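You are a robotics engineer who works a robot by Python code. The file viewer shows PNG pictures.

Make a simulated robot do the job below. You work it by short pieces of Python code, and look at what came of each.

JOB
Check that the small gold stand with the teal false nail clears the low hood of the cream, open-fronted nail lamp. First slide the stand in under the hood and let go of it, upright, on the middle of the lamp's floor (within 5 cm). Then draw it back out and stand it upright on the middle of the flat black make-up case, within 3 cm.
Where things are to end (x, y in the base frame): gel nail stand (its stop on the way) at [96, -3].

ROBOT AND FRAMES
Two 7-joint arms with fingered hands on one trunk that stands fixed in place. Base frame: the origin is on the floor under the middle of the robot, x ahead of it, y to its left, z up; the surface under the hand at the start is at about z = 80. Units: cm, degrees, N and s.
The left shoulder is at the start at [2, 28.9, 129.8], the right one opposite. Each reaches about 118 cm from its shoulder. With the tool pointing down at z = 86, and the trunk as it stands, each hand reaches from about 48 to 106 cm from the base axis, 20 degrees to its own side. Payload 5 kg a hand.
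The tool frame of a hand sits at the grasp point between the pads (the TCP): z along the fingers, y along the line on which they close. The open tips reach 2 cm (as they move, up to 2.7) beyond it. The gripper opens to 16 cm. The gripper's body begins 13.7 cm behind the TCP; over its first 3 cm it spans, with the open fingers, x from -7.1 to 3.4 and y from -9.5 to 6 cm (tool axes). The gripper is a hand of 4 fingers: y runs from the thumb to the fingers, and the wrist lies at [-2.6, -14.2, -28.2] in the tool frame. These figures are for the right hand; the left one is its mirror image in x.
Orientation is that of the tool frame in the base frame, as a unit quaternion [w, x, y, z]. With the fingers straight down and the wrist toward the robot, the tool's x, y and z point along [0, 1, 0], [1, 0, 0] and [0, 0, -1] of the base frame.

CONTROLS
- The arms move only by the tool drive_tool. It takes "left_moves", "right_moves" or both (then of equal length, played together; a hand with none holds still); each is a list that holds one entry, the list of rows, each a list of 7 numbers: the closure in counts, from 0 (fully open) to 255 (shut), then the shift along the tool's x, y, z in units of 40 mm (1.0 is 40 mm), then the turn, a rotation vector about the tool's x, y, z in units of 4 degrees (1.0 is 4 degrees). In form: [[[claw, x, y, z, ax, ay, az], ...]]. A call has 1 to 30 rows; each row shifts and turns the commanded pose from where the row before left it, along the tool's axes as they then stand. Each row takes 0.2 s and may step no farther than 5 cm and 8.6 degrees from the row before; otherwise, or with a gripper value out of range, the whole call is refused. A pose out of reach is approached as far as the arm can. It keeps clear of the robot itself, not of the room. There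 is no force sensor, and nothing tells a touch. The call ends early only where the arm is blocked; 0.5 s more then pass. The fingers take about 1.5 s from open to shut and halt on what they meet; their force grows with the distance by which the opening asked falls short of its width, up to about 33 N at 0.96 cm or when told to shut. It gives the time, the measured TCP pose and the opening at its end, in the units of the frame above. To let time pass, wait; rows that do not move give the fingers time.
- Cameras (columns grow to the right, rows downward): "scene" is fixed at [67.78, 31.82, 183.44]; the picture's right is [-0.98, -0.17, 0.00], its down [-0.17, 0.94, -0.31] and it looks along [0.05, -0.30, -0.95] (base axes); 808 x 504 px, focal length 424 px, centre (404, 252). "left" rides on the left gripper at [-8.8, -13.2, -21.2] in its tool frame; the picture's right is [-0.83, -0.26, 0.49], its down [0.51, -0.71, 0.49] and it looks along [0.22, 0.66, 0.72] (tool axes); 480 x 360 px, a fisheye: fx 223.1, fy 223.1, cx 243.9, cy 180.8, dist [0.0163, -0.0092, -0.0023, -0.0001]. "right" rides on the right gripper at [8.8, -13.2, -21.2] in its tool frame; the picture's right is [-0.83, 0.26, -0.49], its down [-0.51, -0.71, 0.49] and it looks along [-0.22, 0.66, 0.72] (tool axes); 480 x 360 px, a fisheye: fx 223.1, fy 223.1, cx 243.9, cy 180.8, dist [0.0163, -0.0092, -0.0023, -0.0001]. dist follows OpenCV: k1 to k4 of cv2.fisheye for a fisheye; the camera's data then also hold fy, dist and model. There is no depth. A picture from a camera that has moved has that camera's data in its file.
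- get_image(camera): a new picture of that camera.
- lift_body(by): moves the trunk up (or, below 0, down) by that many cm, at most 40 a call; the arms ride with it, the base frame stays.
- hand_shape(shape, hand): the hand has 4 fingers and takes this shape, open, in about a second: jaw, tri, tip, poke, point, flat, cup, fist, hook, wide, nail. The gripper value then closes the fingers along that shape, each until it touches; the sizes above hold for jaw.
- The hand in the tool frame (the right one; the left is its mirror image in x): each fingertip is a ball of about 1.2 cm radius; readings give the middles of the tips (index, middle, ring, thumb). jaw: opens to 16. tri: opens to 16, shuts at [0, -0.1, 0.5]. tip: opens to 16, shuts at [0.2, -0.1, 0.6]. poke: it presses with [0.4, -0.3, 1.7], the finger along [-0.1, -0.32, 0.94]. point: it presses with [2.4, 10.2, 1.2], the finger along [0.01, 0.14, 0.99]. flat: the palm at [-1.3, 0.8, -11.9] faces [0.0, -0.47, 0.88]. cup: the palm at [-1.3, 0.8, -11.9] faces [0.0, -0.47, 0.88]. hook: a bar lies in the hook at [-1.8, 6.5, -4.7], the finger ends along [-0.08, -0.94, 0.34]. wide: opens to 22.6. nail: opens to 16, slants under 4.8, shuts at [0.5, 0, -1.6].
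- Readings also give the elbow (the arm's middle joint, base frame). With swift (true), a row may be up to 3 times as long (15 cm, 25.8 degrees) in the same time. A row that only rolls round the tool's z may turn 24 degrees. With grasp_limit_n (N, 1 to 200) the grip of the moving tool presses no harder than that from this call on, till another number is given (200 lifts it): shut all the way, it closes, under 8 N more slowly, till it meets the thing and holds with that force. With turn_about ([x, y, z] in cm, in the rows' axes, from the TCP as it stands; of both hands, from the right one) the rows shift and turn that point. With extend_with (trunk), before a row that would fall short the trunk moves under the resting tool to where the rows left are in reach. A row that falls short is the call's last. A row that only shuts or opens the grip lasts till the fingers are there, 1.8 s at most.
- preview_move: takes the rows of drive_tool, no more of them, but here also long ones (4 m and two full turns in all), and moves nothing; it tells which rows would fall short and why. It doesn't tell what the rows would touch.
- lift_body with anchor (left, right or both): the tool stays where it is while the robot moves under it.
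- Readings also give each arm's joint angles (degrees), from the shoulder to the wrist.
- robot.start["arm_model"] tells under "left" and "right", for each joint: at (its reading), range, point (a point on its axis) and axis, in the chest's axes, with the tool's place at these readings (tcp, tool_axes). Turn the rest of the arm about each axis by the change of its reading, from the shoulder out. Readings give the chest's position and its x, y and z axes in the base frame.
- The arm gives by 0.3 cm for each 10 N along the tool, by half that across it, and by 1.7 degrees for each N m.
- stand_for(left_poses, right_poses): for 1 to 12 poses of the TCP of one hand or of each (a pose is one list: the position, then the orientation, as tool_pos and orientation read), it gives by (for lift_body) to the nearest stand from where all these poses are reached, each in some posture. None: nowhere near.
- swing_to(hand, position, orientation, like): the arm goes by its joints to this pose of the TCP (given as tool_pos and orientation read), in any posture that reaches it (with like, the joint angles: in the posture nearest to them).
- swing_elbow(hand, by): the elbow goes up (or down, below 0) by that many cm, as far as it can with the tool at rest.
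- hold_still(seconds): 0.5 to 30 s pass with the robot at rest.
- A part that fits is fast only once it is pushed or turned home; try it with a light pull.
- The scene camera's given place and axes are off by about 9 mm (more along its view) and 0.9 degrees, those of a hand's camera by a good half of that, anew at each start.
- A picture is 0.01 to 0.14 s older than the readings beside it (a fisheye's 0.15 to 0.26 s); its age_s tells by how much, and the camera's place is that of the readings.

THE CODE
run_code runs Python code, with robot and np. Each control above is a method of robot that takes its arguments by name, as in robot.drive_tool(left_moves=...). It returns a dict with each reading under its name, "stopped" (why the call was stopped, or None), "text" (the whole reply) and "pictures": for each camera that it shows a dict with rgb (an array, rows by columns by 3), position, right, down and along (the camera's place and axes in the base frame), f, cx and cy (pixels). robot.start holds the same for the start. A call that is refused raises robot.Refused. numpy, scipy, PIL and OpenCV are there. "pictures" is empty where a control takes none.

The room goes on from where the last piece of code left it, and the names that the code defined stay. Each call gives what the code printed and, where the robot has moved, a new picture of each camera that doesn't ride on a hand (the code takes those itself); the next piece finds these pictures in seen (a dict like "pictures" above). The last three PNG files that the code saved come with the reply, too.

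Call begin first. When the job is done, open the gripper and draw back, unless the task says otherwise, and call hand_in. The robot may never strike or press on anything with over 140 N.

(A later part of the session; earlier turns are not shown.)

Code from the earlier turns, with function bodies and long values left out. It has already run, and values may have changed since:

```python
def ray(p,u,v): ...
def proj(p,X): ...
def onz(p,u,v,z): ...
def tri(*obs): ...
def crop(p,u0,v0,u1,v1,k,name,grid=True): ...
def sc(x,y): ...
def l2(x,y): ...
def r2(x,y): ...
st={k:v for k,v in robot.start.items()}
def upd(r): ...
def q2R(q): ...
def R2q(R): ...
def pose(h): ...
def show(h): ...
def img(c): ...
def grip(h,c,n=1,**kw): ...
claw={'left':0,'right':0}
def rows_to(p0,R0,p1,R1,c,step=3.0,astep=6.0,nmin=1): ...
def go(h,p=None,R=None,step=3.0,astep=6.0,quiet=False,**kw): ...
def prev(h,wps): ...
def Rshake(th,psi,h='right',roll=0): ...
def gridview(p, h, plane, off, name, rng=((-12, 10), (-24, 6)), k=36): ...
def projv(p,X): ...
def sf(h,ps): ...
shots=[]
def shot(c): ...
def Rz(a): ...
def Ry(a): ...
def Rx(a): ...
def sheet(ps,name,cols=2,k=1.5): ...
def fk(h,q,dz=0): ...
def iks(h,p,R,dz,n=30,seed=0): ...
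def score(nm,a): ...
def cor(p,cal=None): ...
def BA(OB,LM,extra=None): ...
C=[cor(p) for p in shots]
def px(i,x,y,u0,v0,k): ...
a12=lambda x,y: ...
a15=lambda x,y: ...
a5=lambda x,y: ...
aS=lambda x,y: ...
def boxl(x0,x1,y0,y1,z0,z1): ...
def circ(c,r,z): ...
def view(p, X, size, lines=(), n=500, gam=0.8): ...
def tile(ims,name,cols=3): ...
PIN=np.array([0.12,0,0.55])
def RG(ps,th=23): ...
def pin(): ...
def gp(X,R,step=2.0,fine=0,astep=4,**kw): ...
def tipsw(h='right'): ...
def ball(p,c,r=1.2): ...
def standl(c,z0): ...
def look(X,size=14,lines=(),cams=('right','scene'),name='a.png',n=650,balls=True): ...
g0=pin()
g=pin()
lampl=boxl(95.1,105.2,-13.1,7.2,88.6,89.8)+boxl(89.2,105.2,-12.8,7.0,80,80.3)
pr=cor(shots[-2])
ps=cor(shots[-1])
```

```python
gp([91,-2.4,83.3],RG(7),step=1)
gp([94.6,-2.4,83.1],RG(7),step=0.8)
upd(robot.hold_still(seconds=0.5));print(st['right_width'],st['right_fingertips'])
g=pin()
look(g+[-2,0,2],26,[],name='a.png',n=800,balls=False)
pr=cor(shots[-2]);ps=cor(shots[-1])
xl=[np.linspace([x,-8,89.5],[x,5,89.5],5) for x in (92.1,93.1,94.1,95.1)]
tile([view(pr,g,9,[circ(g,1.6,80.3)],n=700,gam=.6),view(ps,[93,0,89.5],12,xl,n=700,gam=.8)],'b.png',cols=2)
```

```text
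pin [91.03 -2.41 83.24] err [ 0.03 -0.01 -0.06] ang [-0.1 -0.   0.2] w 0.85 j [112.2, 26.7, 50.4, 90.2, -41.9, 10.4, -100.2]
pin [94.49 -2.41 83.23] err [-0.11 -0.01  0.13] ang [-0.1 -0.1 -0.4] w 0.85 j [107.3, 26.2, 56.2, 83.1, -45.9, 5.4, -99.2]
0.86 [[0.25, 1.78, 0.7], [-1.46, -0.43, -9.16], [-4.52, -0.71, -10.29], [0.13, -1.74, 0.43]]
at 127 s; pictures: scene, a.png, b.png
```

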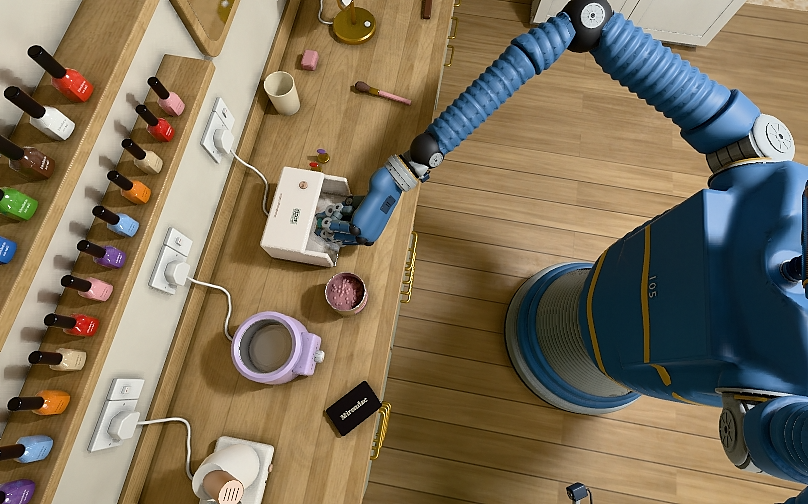

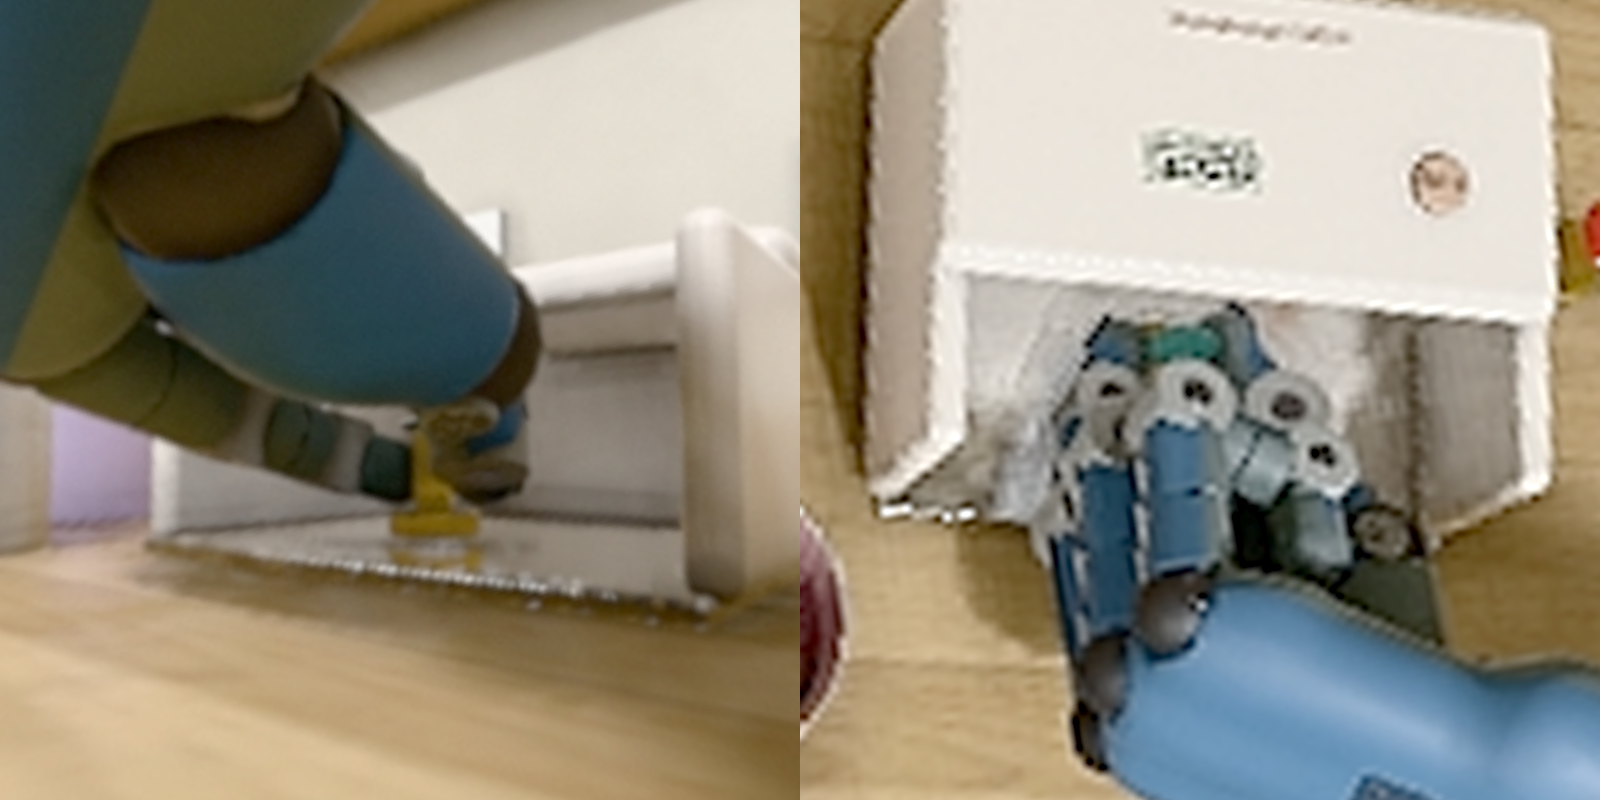

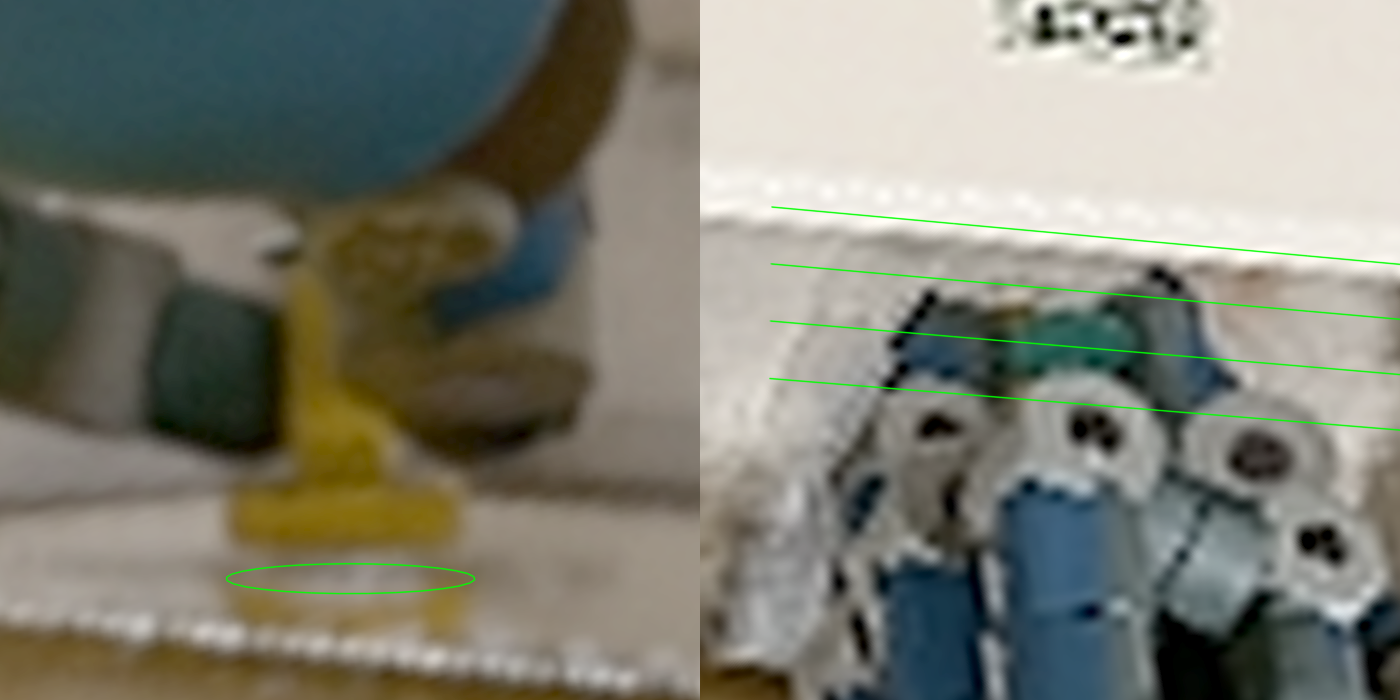

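```python
def shift(d,n=3):
    t,Rm=pose('right');e=Rm.T@np.array(d,float)/n/4
    upd(robot.drive_tool(right_moves=[[[claw['right']]+list(map(float,e))+[0,0,0]]*n]));print('pin',pin(),'w',st['right_width'])
shift([1.7,0,0],4)
shift([0,0,-0.4],3)
upd(robot.hold_still(seconds=0.5))
g=pin()
pr=cor(shot('right'));ps=cor(shot('scene'))
tile([view(pr,g,9,[],n=700,gam=.6),view(ps,[93,0,89.5],12,xl,n=700,gam=.8)],'b.png',cols=2)
```

```text
pin [96.28 -2.39 83.09] w 0.86
pin [96.22 -2.39 82.8 ] w 0.93
at 130 s; pictures: scene, b.png
```

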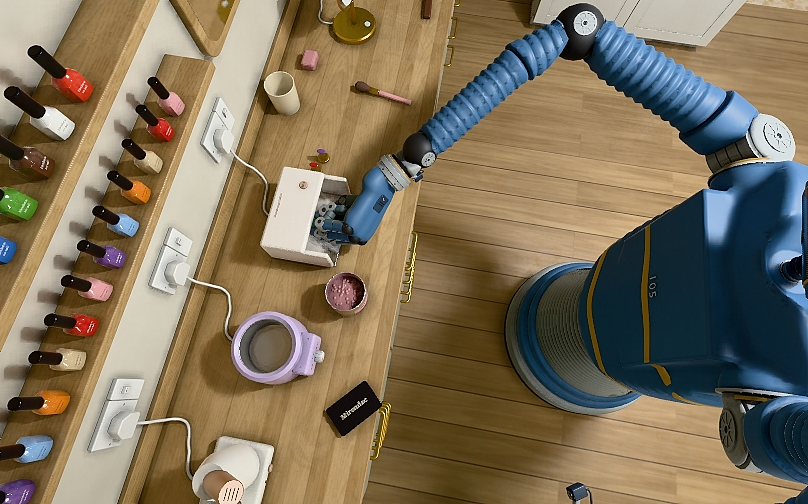

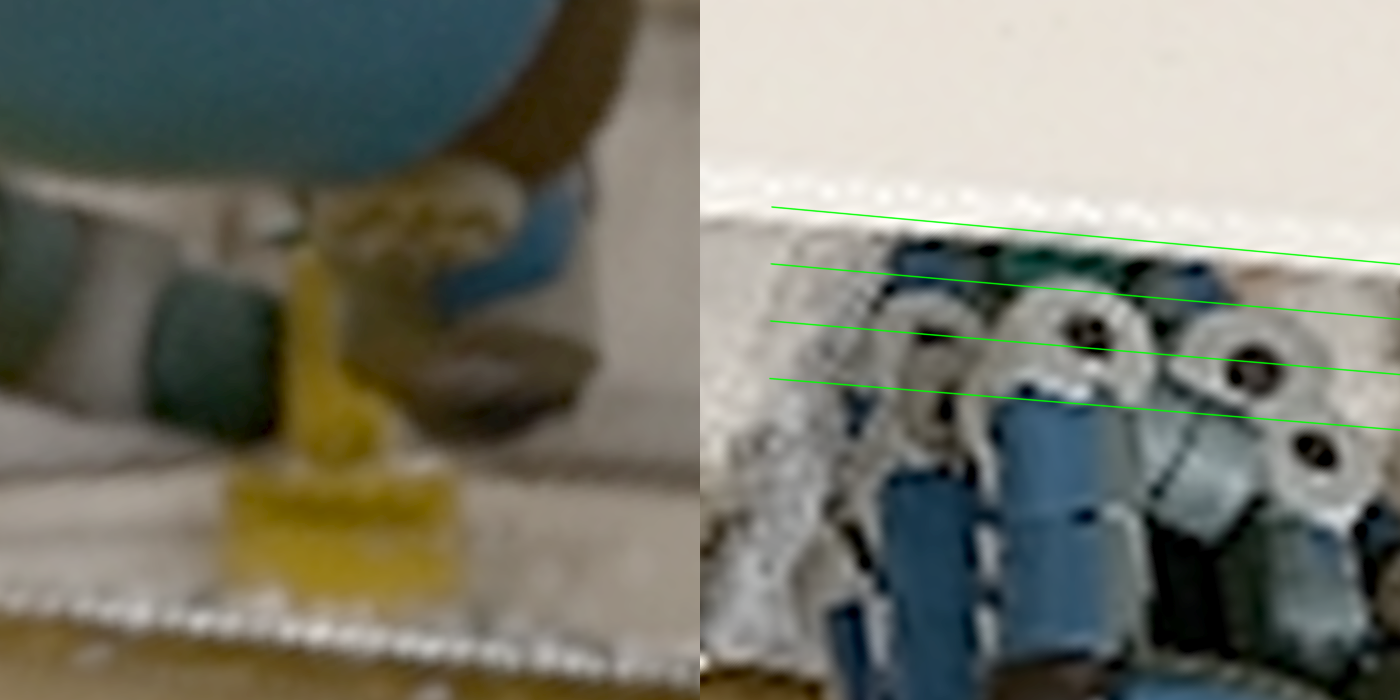

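```python
shift([0,0,-0.15],2)
pr0=cor(shot('right'))
for c in (235,225,215,203): grip('right',c);print(c,st['right_width'])
upd(robot.hold_still(seconds=1.0))
g=pin();print(g,tipsw())
pr=cor(shot('right'));ps=cor(shot('scene'))
tile([view(pr0,g,9,[],n=600,gam=.6),view(pr,g,9,[],n=600,gam=.6),view(ps,[93,-2,89.5],22,xl,n=600,gam=.8)],'b.png',cols=3)
```

```text
pin [96.2  -2.39 82.75] w 0.93
235 1.1
225 1.79
215 2.32
203 3.02
[96.36 -2.48 82.5 ] [[96.18  0.34 82.39]
 [89.82 -3.8  86.99]
 [89.8  -4.32 90.33]
 [96.72 -5.47 82.65]]
at 135 s; pictures: scene, b.png
```

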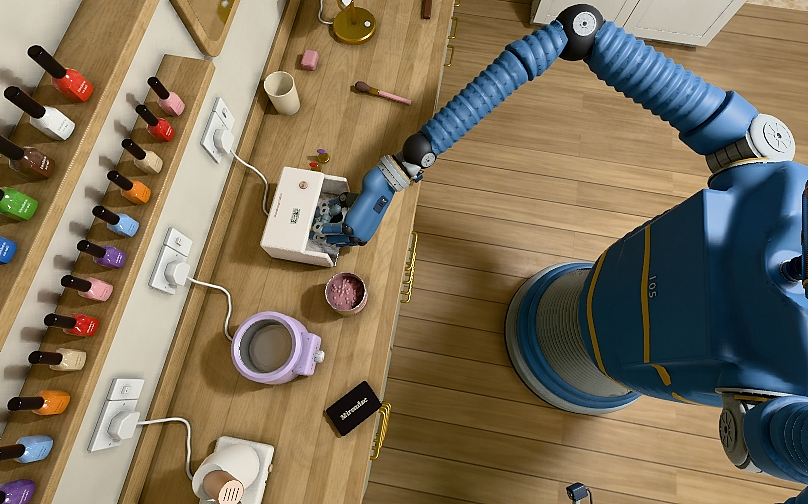

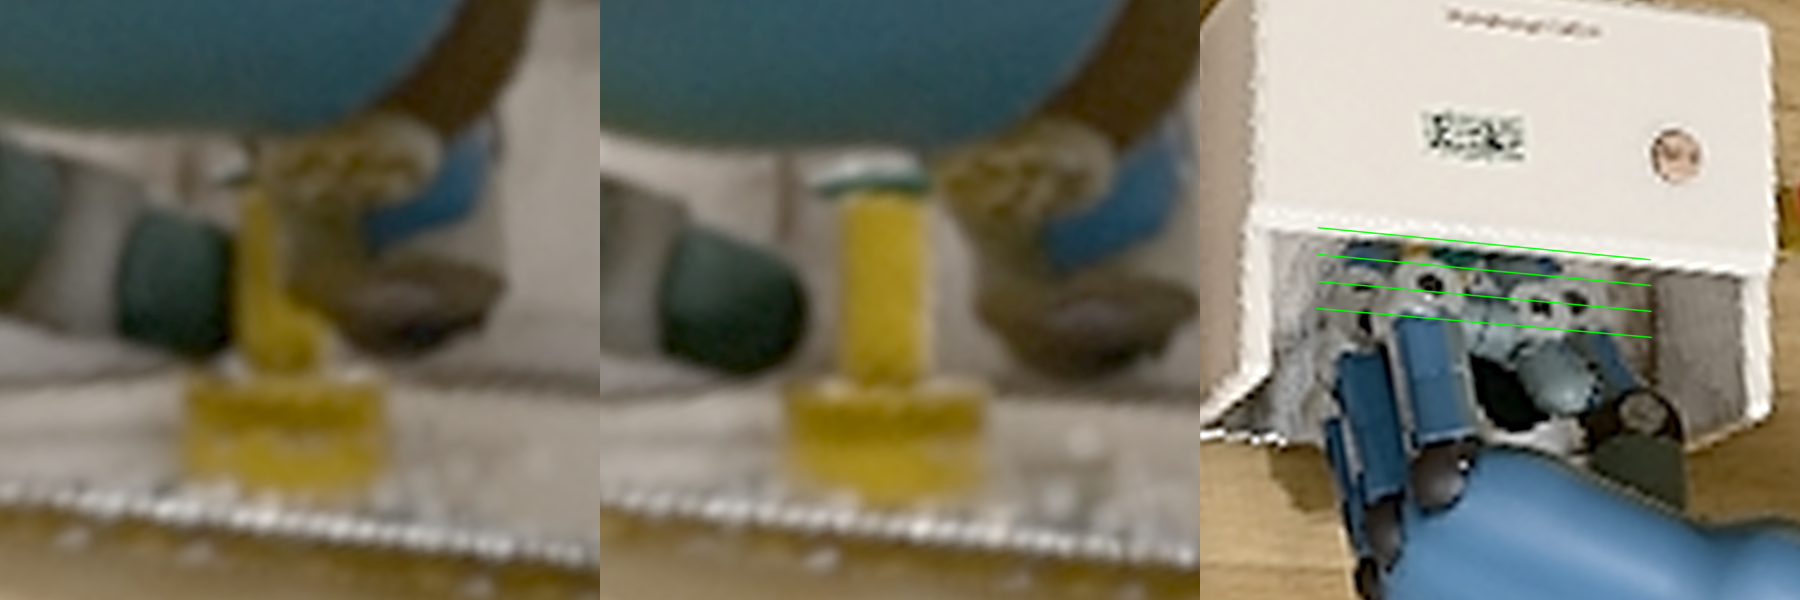

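```python
gL=pin().copy();pRel=pr
u7=np.array([np.cos(np.radians(7)),np.sin(np.radians(7)),0])
shift(-4*u7+[0,0,0.2],6)
shift([-10,0,1.0],8)
upd(robot.hold_still(seconds=2.0))
pr=cor(shot('right'));ps=cor(shot('scene'));pBack=pr
SL=np.array([96.35,-2.35])
tile([view(pr,[96,-3,84],26,standl(SL,80.3),n=700,gam=.7),view(ps,[96,-3,84],26,standl(SL,80.3)+lampl,n=700,gam=.8),view(pr,[96.3,-2.4,82],8,standl(SL,80.3),n=700,gam=.7),view(ps,[96.3,-2.4,82],8,standl(SL,80.3),n=700,gam=.8)],'b.png',cols=2)
```

```text
pin [92.19 -2.98 82.8 ] w 3.03
pin [82.06 -2.91 83.77] w 3.03
at 142 s; pictures: scene, b.png
```

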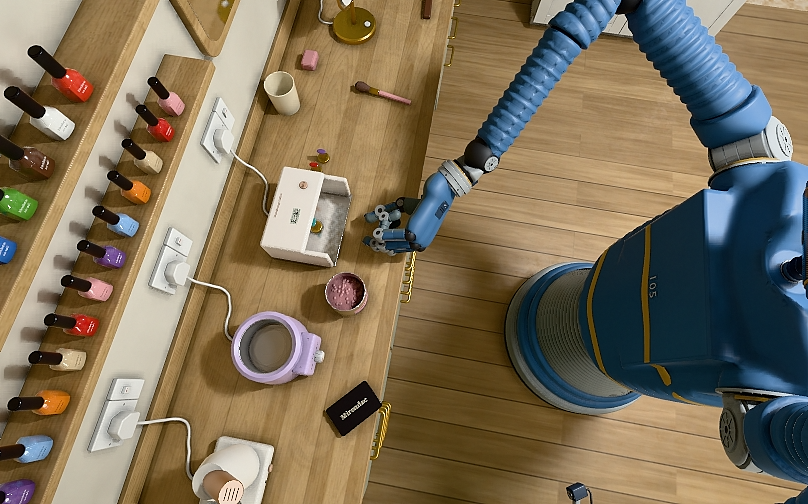

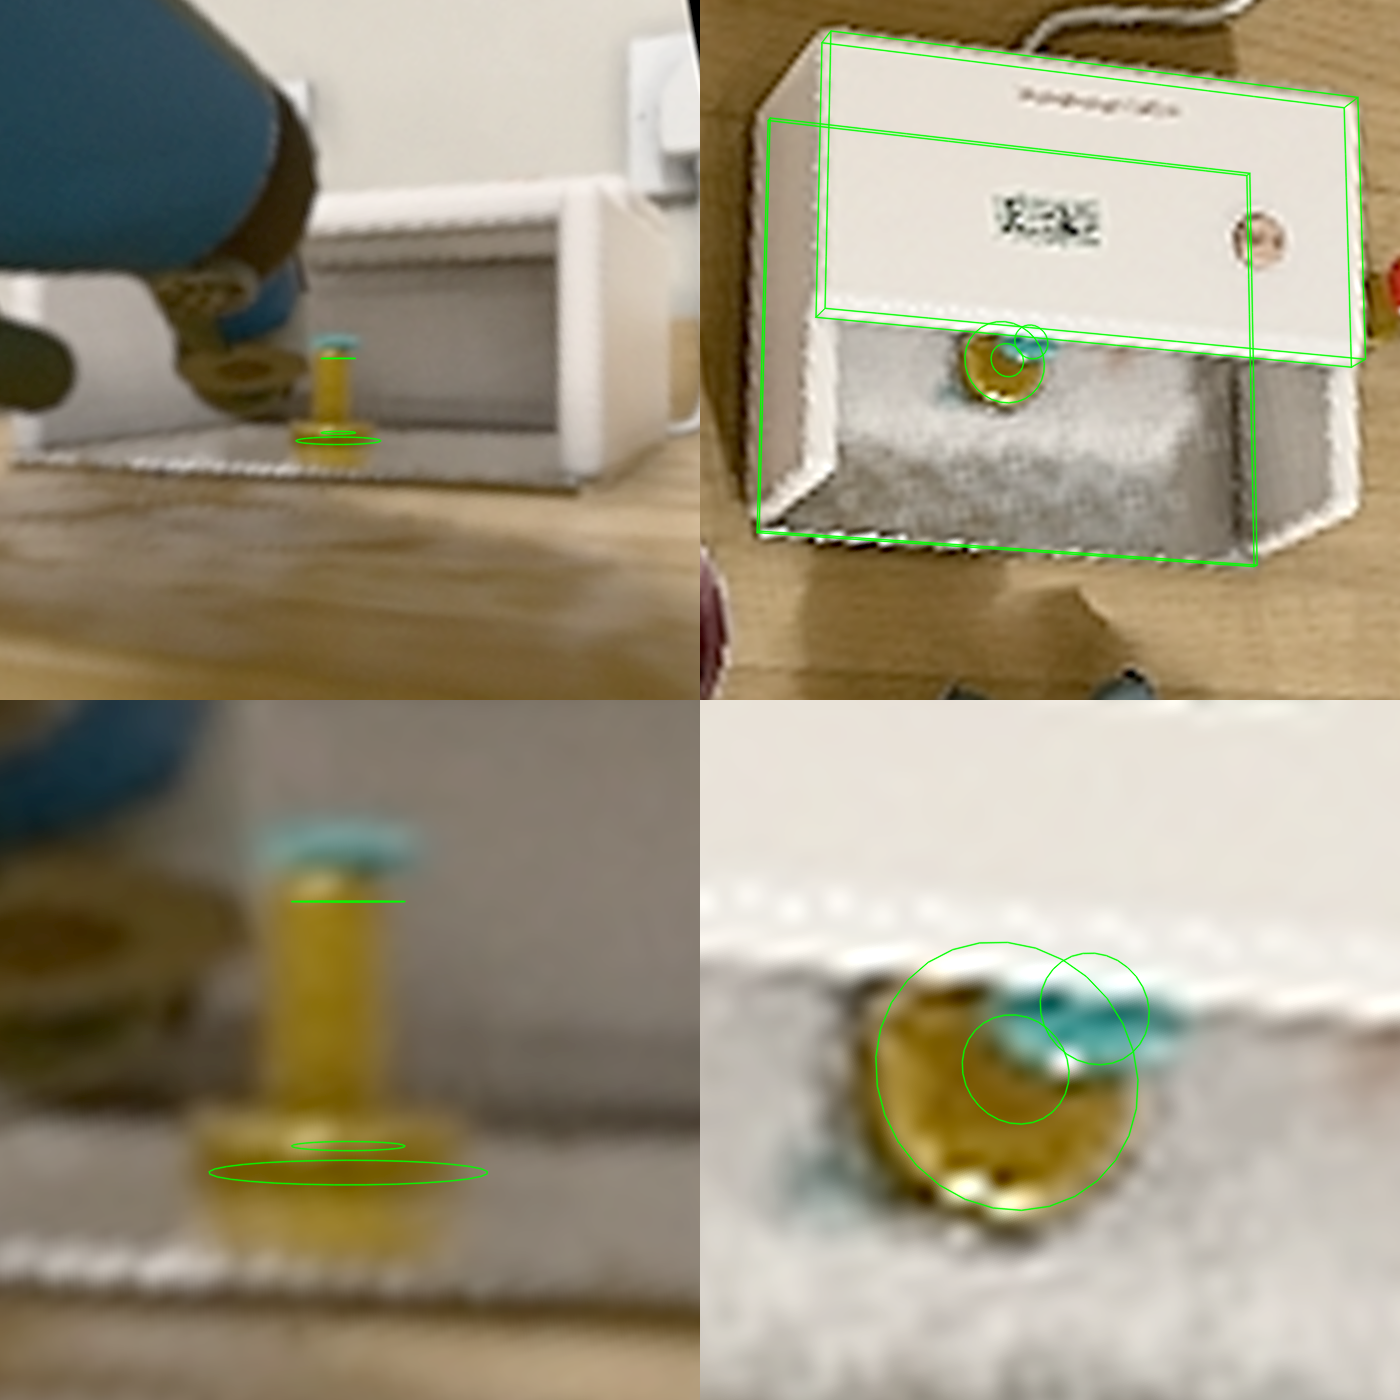

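```python
def rect(c,a,b,ang,z):
    e1=np.array([np.cos(np.radians(ang)),np.sin(np.radians(ang)),0]);e2=np.array([-e1[1],e1[0],0]);c=np.array([c[0],c[1],z])
    return np.array([c+e1*a*i+e2*b*j for i,j in[(1,1),(1,-1),(-1,-1),(-1,1),(1,1)]])
cs=np.array([onz(C[16],u,v,81.3) for u,v in [(325.3,410.3),(364.5,380.3),(381.8,404.3),(342,436)]]);print(cs,cs.mean(0))
CC=cs.mean(0);e=cs[0]-cs[1]+cs[3]-cs[2];ang=np.degrees(np.arctan2(e[1],e[0]));a_=np.linalg.norm(e)/4;b_=np.linalg.norm(cs[3]-cs[0]+cs[2]-cs[1])/4;print(ang,a_,b_)
casel=[rect(CC,a_,b_,ang,81.3),rect(CC,a_,b_,ang,80),circ(CC,.3,81.3)]
tile([view(C[i],CC,18,casel) for i in [7,8,10,14,15,16]],'a.png')
prev('right',[(np.array(X)-RG(ps)@PIN,RG(ps)) for X,ps in [([80,-3,95],7),([77.4,20,95],12),([77.4,38.8,92],15),([77.4,38.8,83.5],15),([70,37,84],15)]])
shift([10,0,-1.0],8)
shift(4*u7+[0,0,-0.2],6)
upd(robot.hold_still(seconds=0.5))
g=pin();print(g,gL,tipsw())
pr=cor(shot('right'));ps=cor(shot('scene'))
tile([view(pRel,gL,9,[],n=600,gam=.6),view(pr,g,9,[],n=600,gam=.6),view(ps,[93,-2,89.5],22,xl,n=600,gam=.8)],'b.png',cols=3)
```

```text
[[83.48 40.29 81.3 ]
 [76.18 32.47 81.3 ]
 [71.31 36.83 81.3 ]
 [78.65 44.81 81.3 ]] [77.41 38.6  81.3 ]
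47.18182703009218 5.388753815945529 3.287868672496081
every row is in reach
right fingertips at the last pose, as now bent (base frame): [[69.3, 39.7, 84.1], [63.7, 34.8, 88.8], [63.7, 34.1, 92.1], [70.7, 34.1, 84.4]]
pin [92.25 -3.01 82.68] w 3.03
pin [96.19 -2.46 82.56] w 3.03
[96.28 -2.41 82.51] [96.36 -2.48 82.5 ] [[96.09  0.41 82.4 ]
 [89.74 -3.74 87.  ]
 [89.72 -4.27 90.34]
 [96.65 -5.39 82.66]]
at 146 s; pictures: scene, a.png, b.png
```

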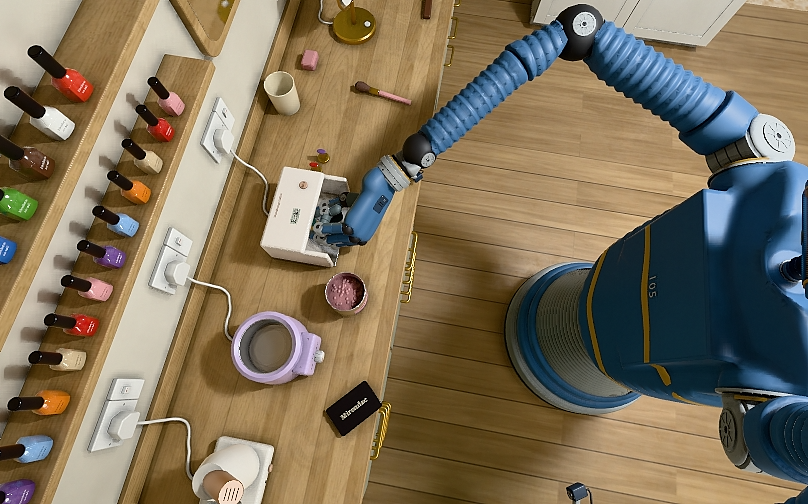

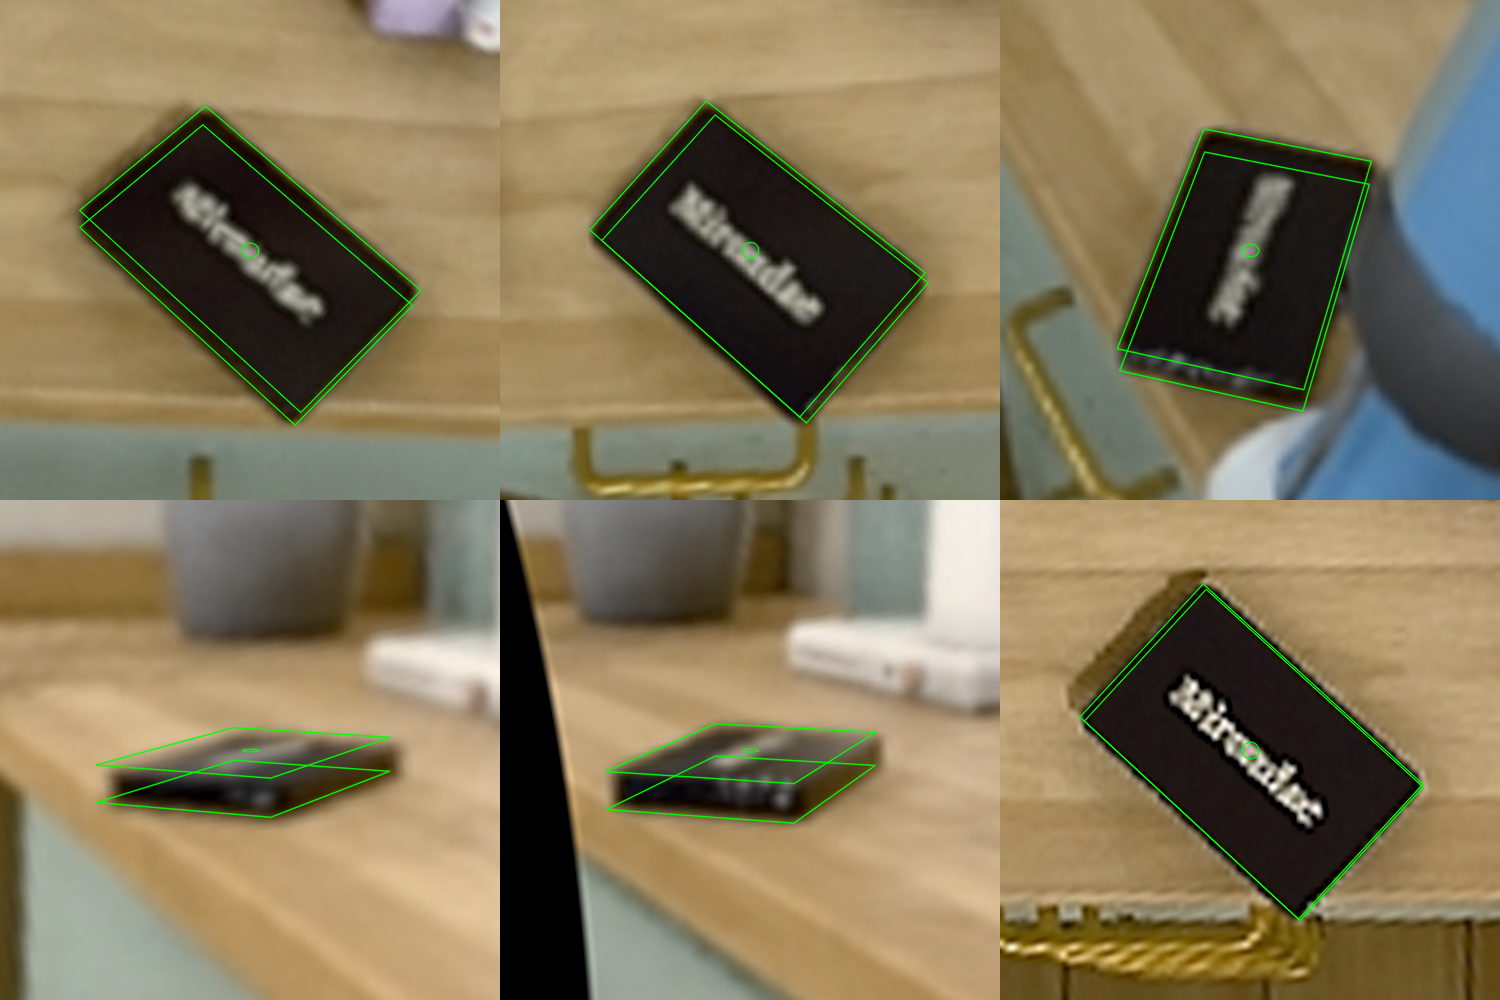

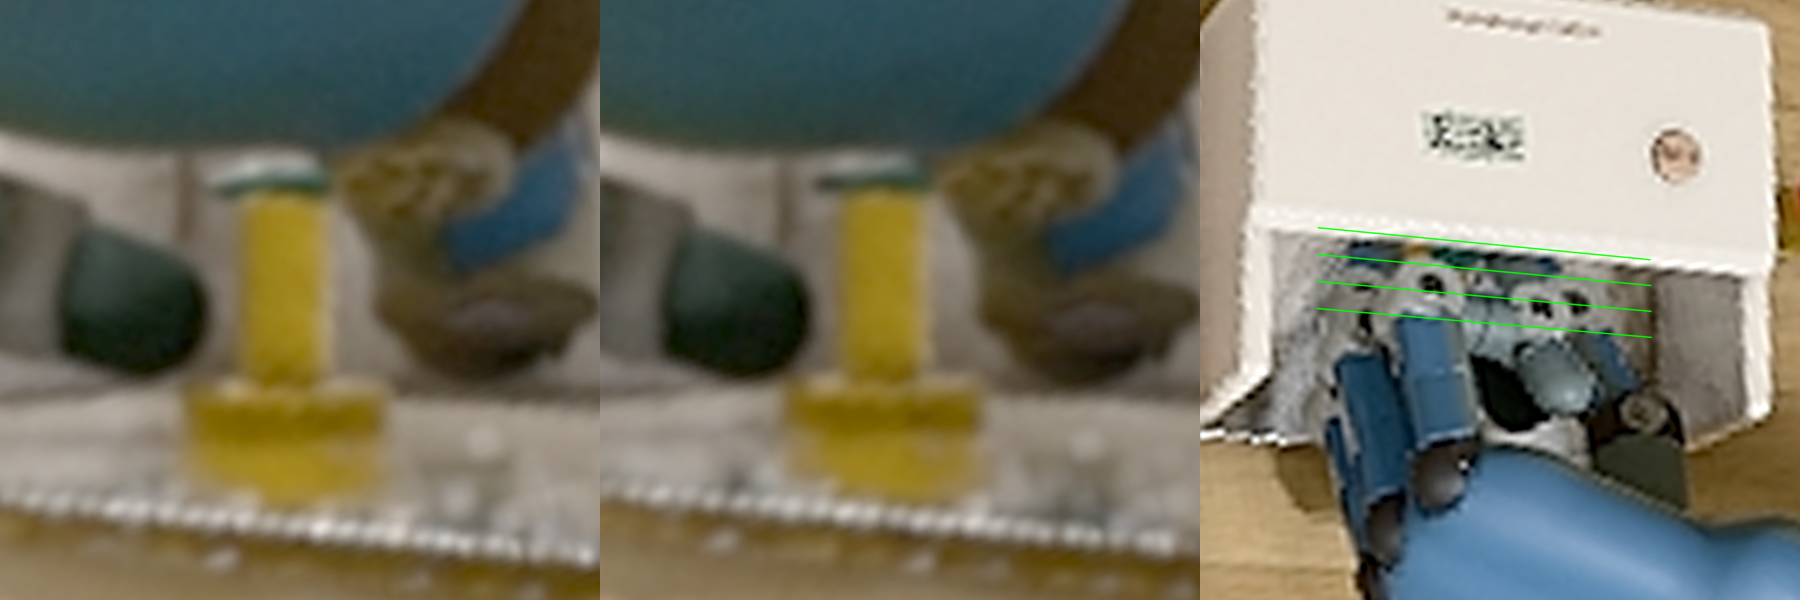

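```python
grip('right',218,grasp_limit_n=6)
grip('right',255,grasp_limit_n=6);upd(robot.hold_still(seconds=0.5));print(st['right_width'],st['right_fingertips'])
g1=pin();pG=cor(shot('right'))
if 0.7<st['right_width']<1.5:
    shift([0,0,0.7],3)
    shift([-5,0,0.1],6)
upd(robot.hold_still(seconds=0.5))
g=pin()
pr=cor(shot('right'));ps=cor(shot('scene'))
tile([view(pG,g1,9,[],n=600,gam=.6),view(pr,g,9,[],n=600,gam=.6),view(ps,g,12,[],n=600,gam=.7)],'b.png',cols=3)
```

```text
0.76 [[0.28, 1.6, 0.74], [-1.51, -0.54, -8.57], [-4.45, -0.84, -9.74], [0.0, -2.01, 0.49]]
pin [96.18 -2.39 83.35] w 0.76
pin [91.27 -2.33 83.36] w 0.84
at 153 s; pictures: scene, b.png
```

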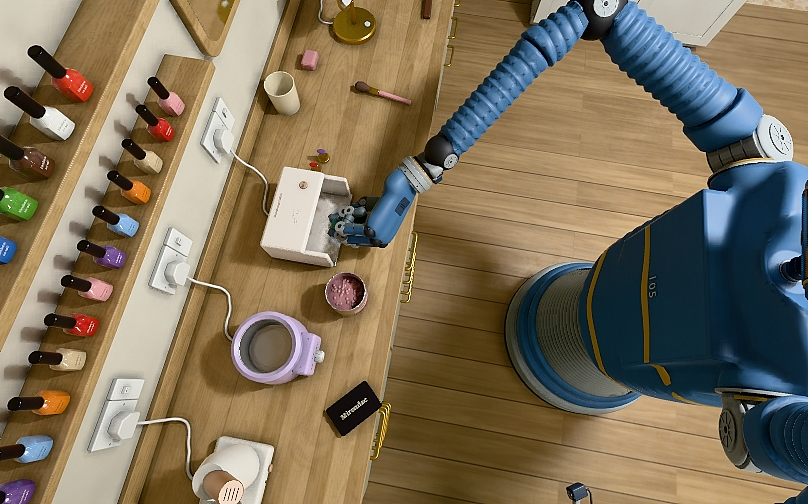

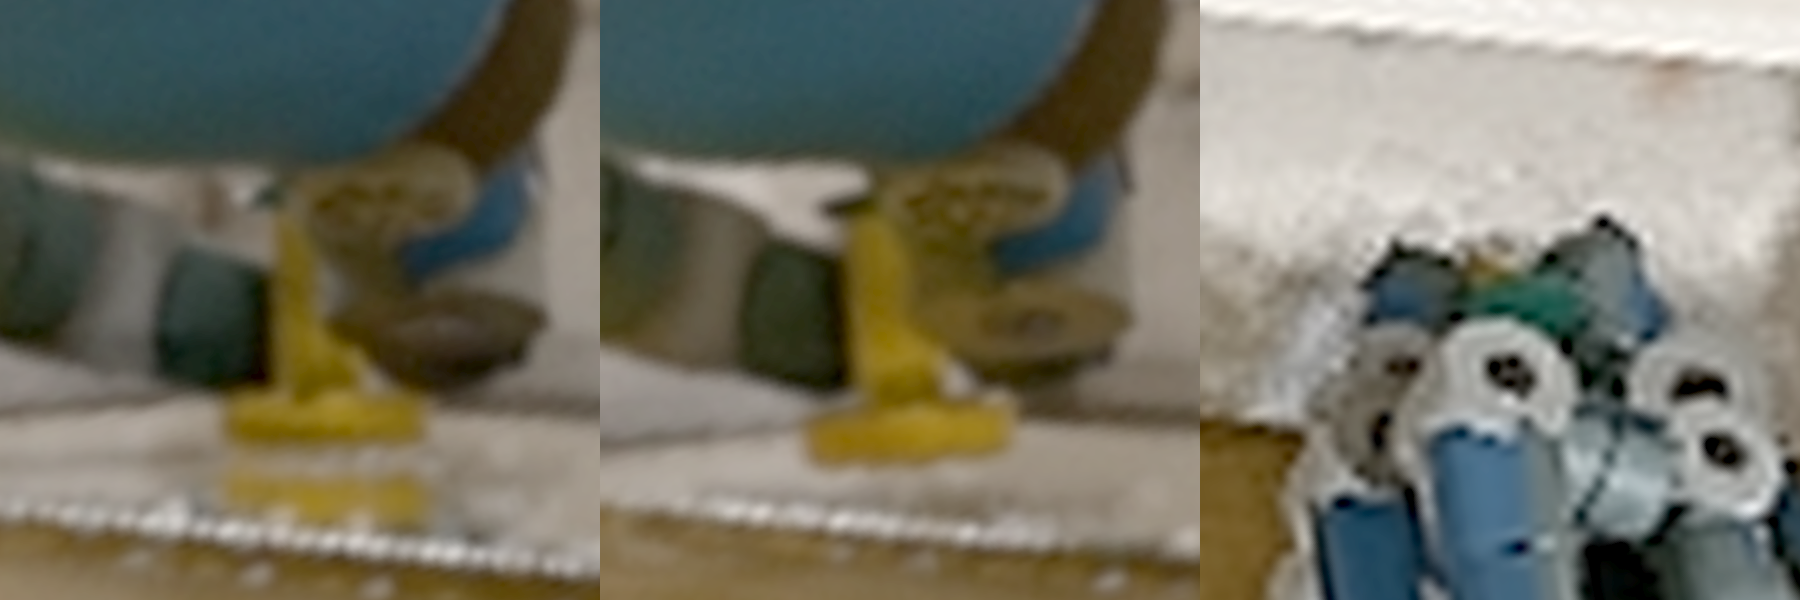

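```python
pA,gA=pr,g
shift([-9,0,0.5],8)
upd(robot.hold_still(seconds=1.0));print(st['right_width'],st['right_fingertips'])
g=pin()
pr=cor(shot('right'));ps=cor(shot('scene'))
tile([view(pA,gA,9,[],n=600,gam=.6),view(pr,g,9,[],n=600,gam=.6),view(ps,g,12,[],n=600,gam=.7)],'b.png',cols=3)
```

```text
pin [82.14 -2.39 83.81] w 0.71
0.85 [[0.28, 1.6, 0.74], [-1.58, -0.67, -8.37], [-4.5, -0.91, -9.61], [0.07, -1.88, 0.51]]
at 157 s; pictures: scene, b.png
```

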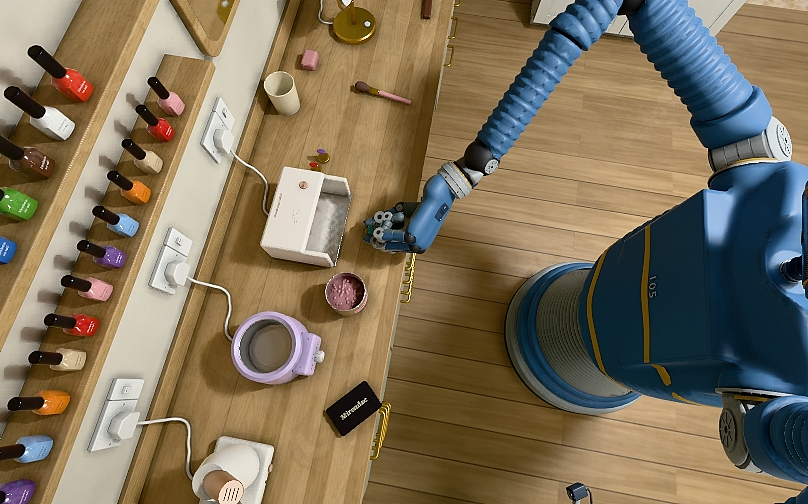

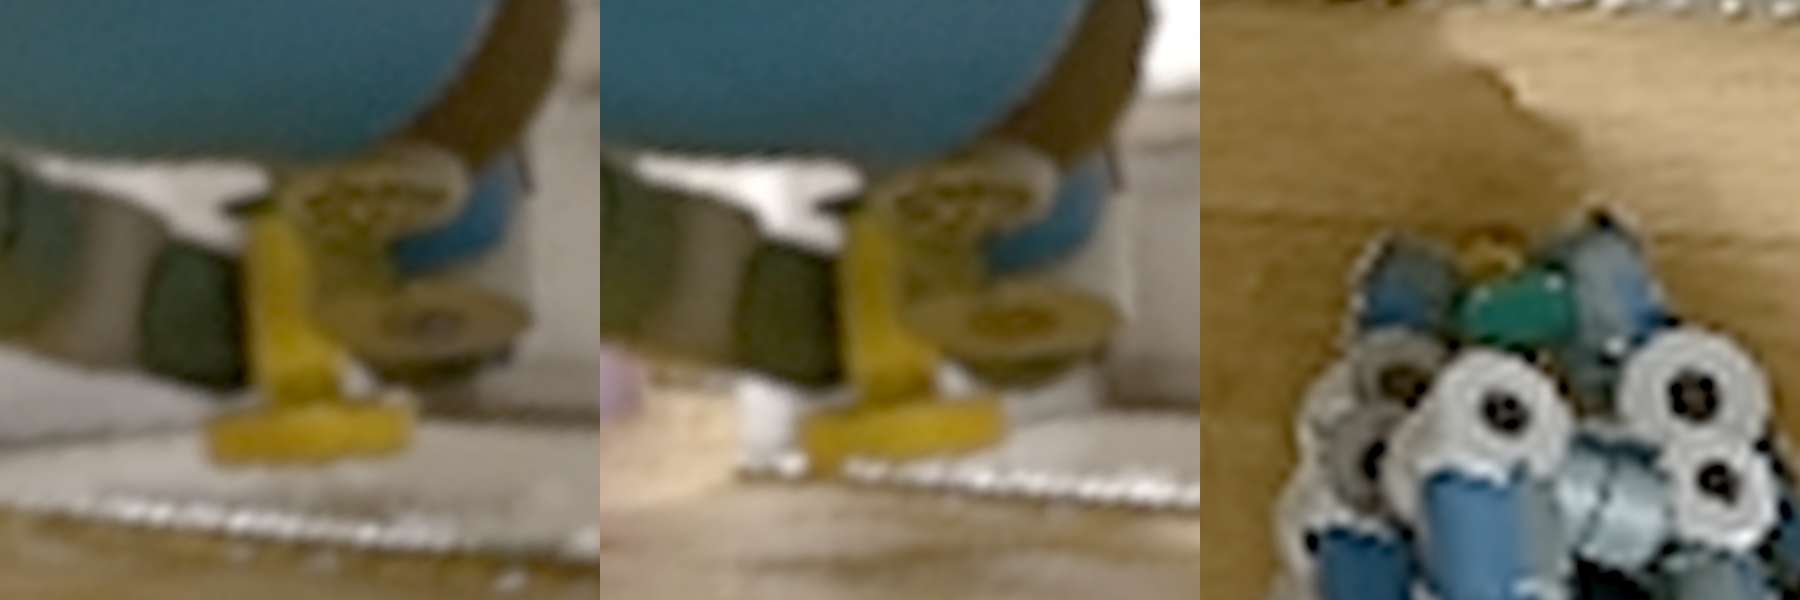

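```python
prev('right',[(np.array(X)-RG(ps,th)@PIN,RG(ps,th)) for X,ps,th in [([77.5,-2,92.5],8,30),([77.4,26,92.5],13,30),([77.4,38.6,86],15,30),([77.4,38.6,83.5],15,30),([70,37,84],15,30)]])
gp([77.5,-2,92.5],RG(8,30),step=1.3)
gp([77.4,26,92.5],RG(13,30),step=1.5)
gp([77.4,38.6,85.5],RG(15,30),step=1.2)
upd(robot.hold_still(seconds=0.7));print(st['right_width'],st['right_fingertips'])
g=pin()
pr=cor(shot('right'));ps=cor(shot('scene'))
tile([view(pr,g-[0,0,2],14,casel,n=750,gam=.6),view(ps,g,14,casel,n=750,gam=.7)],'b.png',cols=2)
```

```text
every row is in reach
right fingertips at the last pose, as now bent (base frame): [[69.6, 38.5, 83.9], [63.5, 34.6, 90.1], [64.0, 34.4, 93.2], [70.5, 35.1, 84.3]]
pin [77.49 -2.02 92.47] err [-0.01 -0.02 -0.03] ang [-0.1  0.2  0.3] w 0.85 j [136.6, 27.0, 39.6, 110.0, -26.8, 8.9, -96.1]
pin [77.51 25.94 92.6 ] err [ 0.11 -0.06  0.1 ] ang [ 0.2  0.1 -0.4] w 0.85 j [132.9, -4.6, 45.0, 89.5, -14.3, 10.9, -89.6]
pin [77.35 38.56 85.55] err [-0.05 -0.04  0.05] ang [ 0.1 -0.3  0.1] w 0.85 j [123.2, -18.5, 44.9, 73.6, -11.0, 10.5, -92.0]
0.85 [[0.28, 1.6, 0.74], [-1.58, -0.67, -8.37], [-4.5, -0.91, -9.61], [0.07, -1.88, 0.51]]
at 168 s; pictures: scene, b.png
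```

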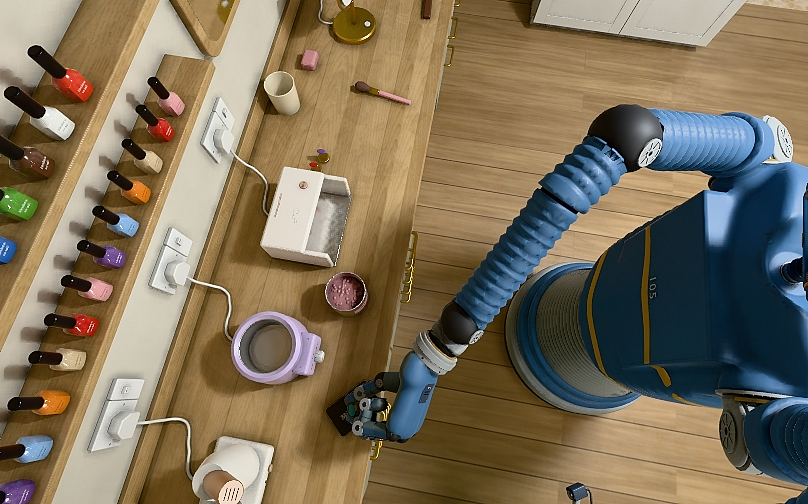

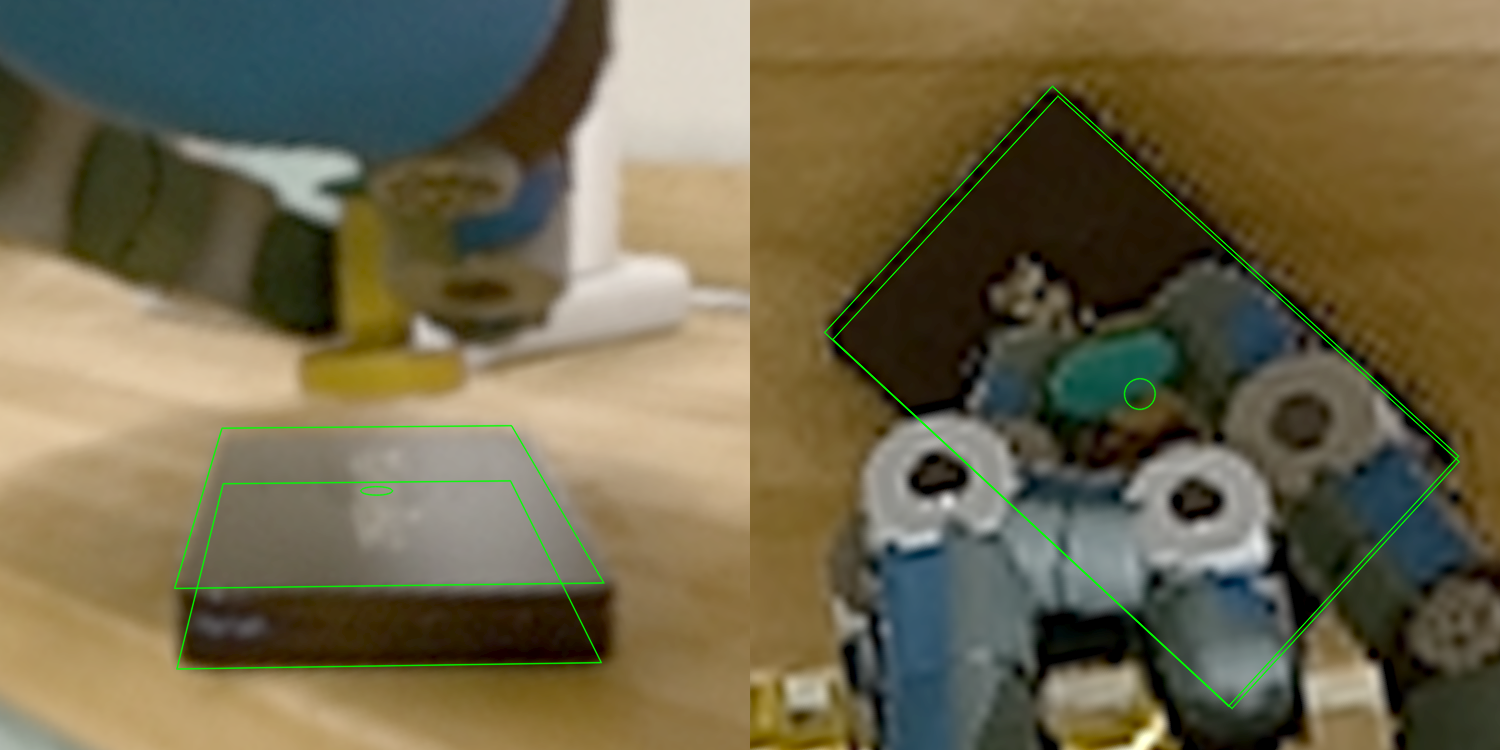

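```python
shift([0,0,-1.7],6)
upd(robot.hold_still(seconds=0.5))
g=pin()
pr=cor(shot('right'));pA,gA=pr,g
tile([view(pr,g-[0,0,1],9,[circ(g,1.6,81.25)],n=750,gam=.6),view(pr,g-[0,0,1],9,[],n=750,gam=.6)],'b.png',cols=2)
```

```text
pin [77.54 38.63 83.82] w 0.85
at 170 s; pictures: scene, b.png
```

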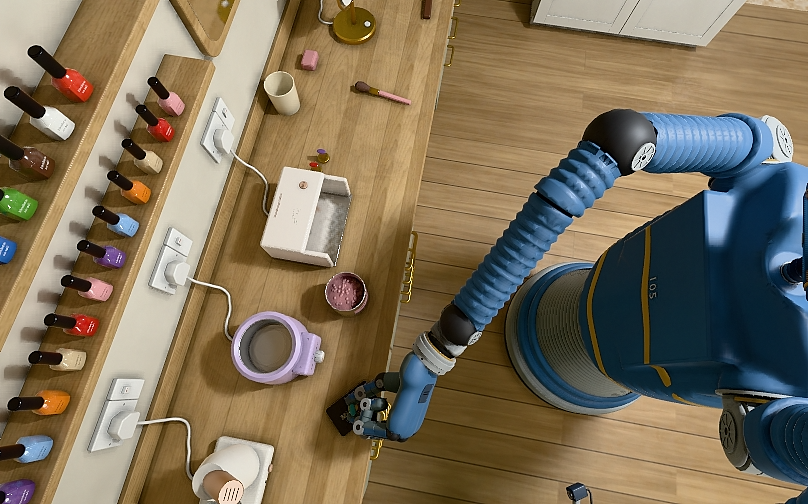

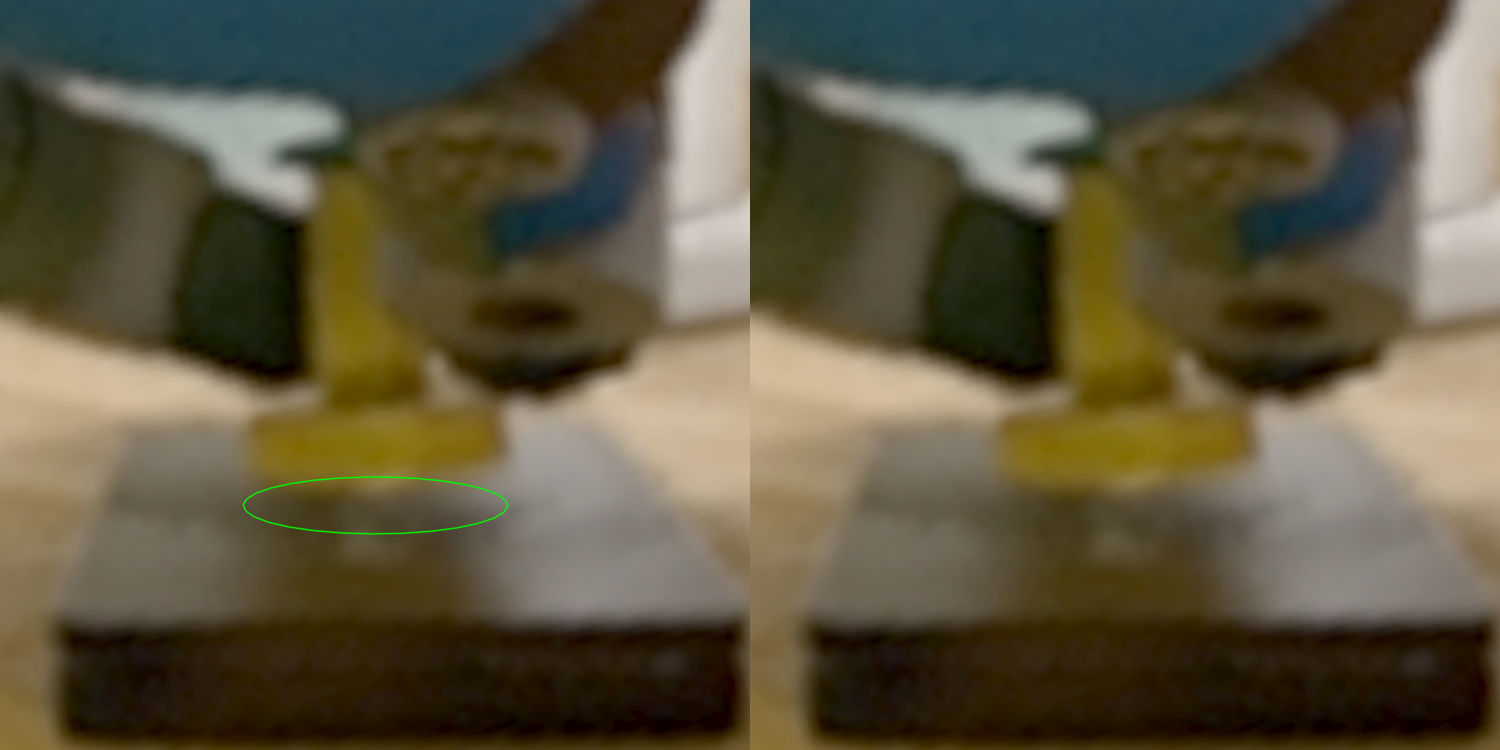

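```python
shift([0,0,-0.45],4)
upd(robot.hold_still(seconds=0.5))
g=pin()
pr=cor(shot('right'))
tile([view(pA,gA-[0,0,1],9,[],n=750,gam=.6),view(pr,g-[0,0,1],9,[],n=750,gam=.6)],'b.png',cols=2)
```

```text
pin [77.55 38.72 83.48] w 0.85
at 172 s; pictures: scene, b.png
```

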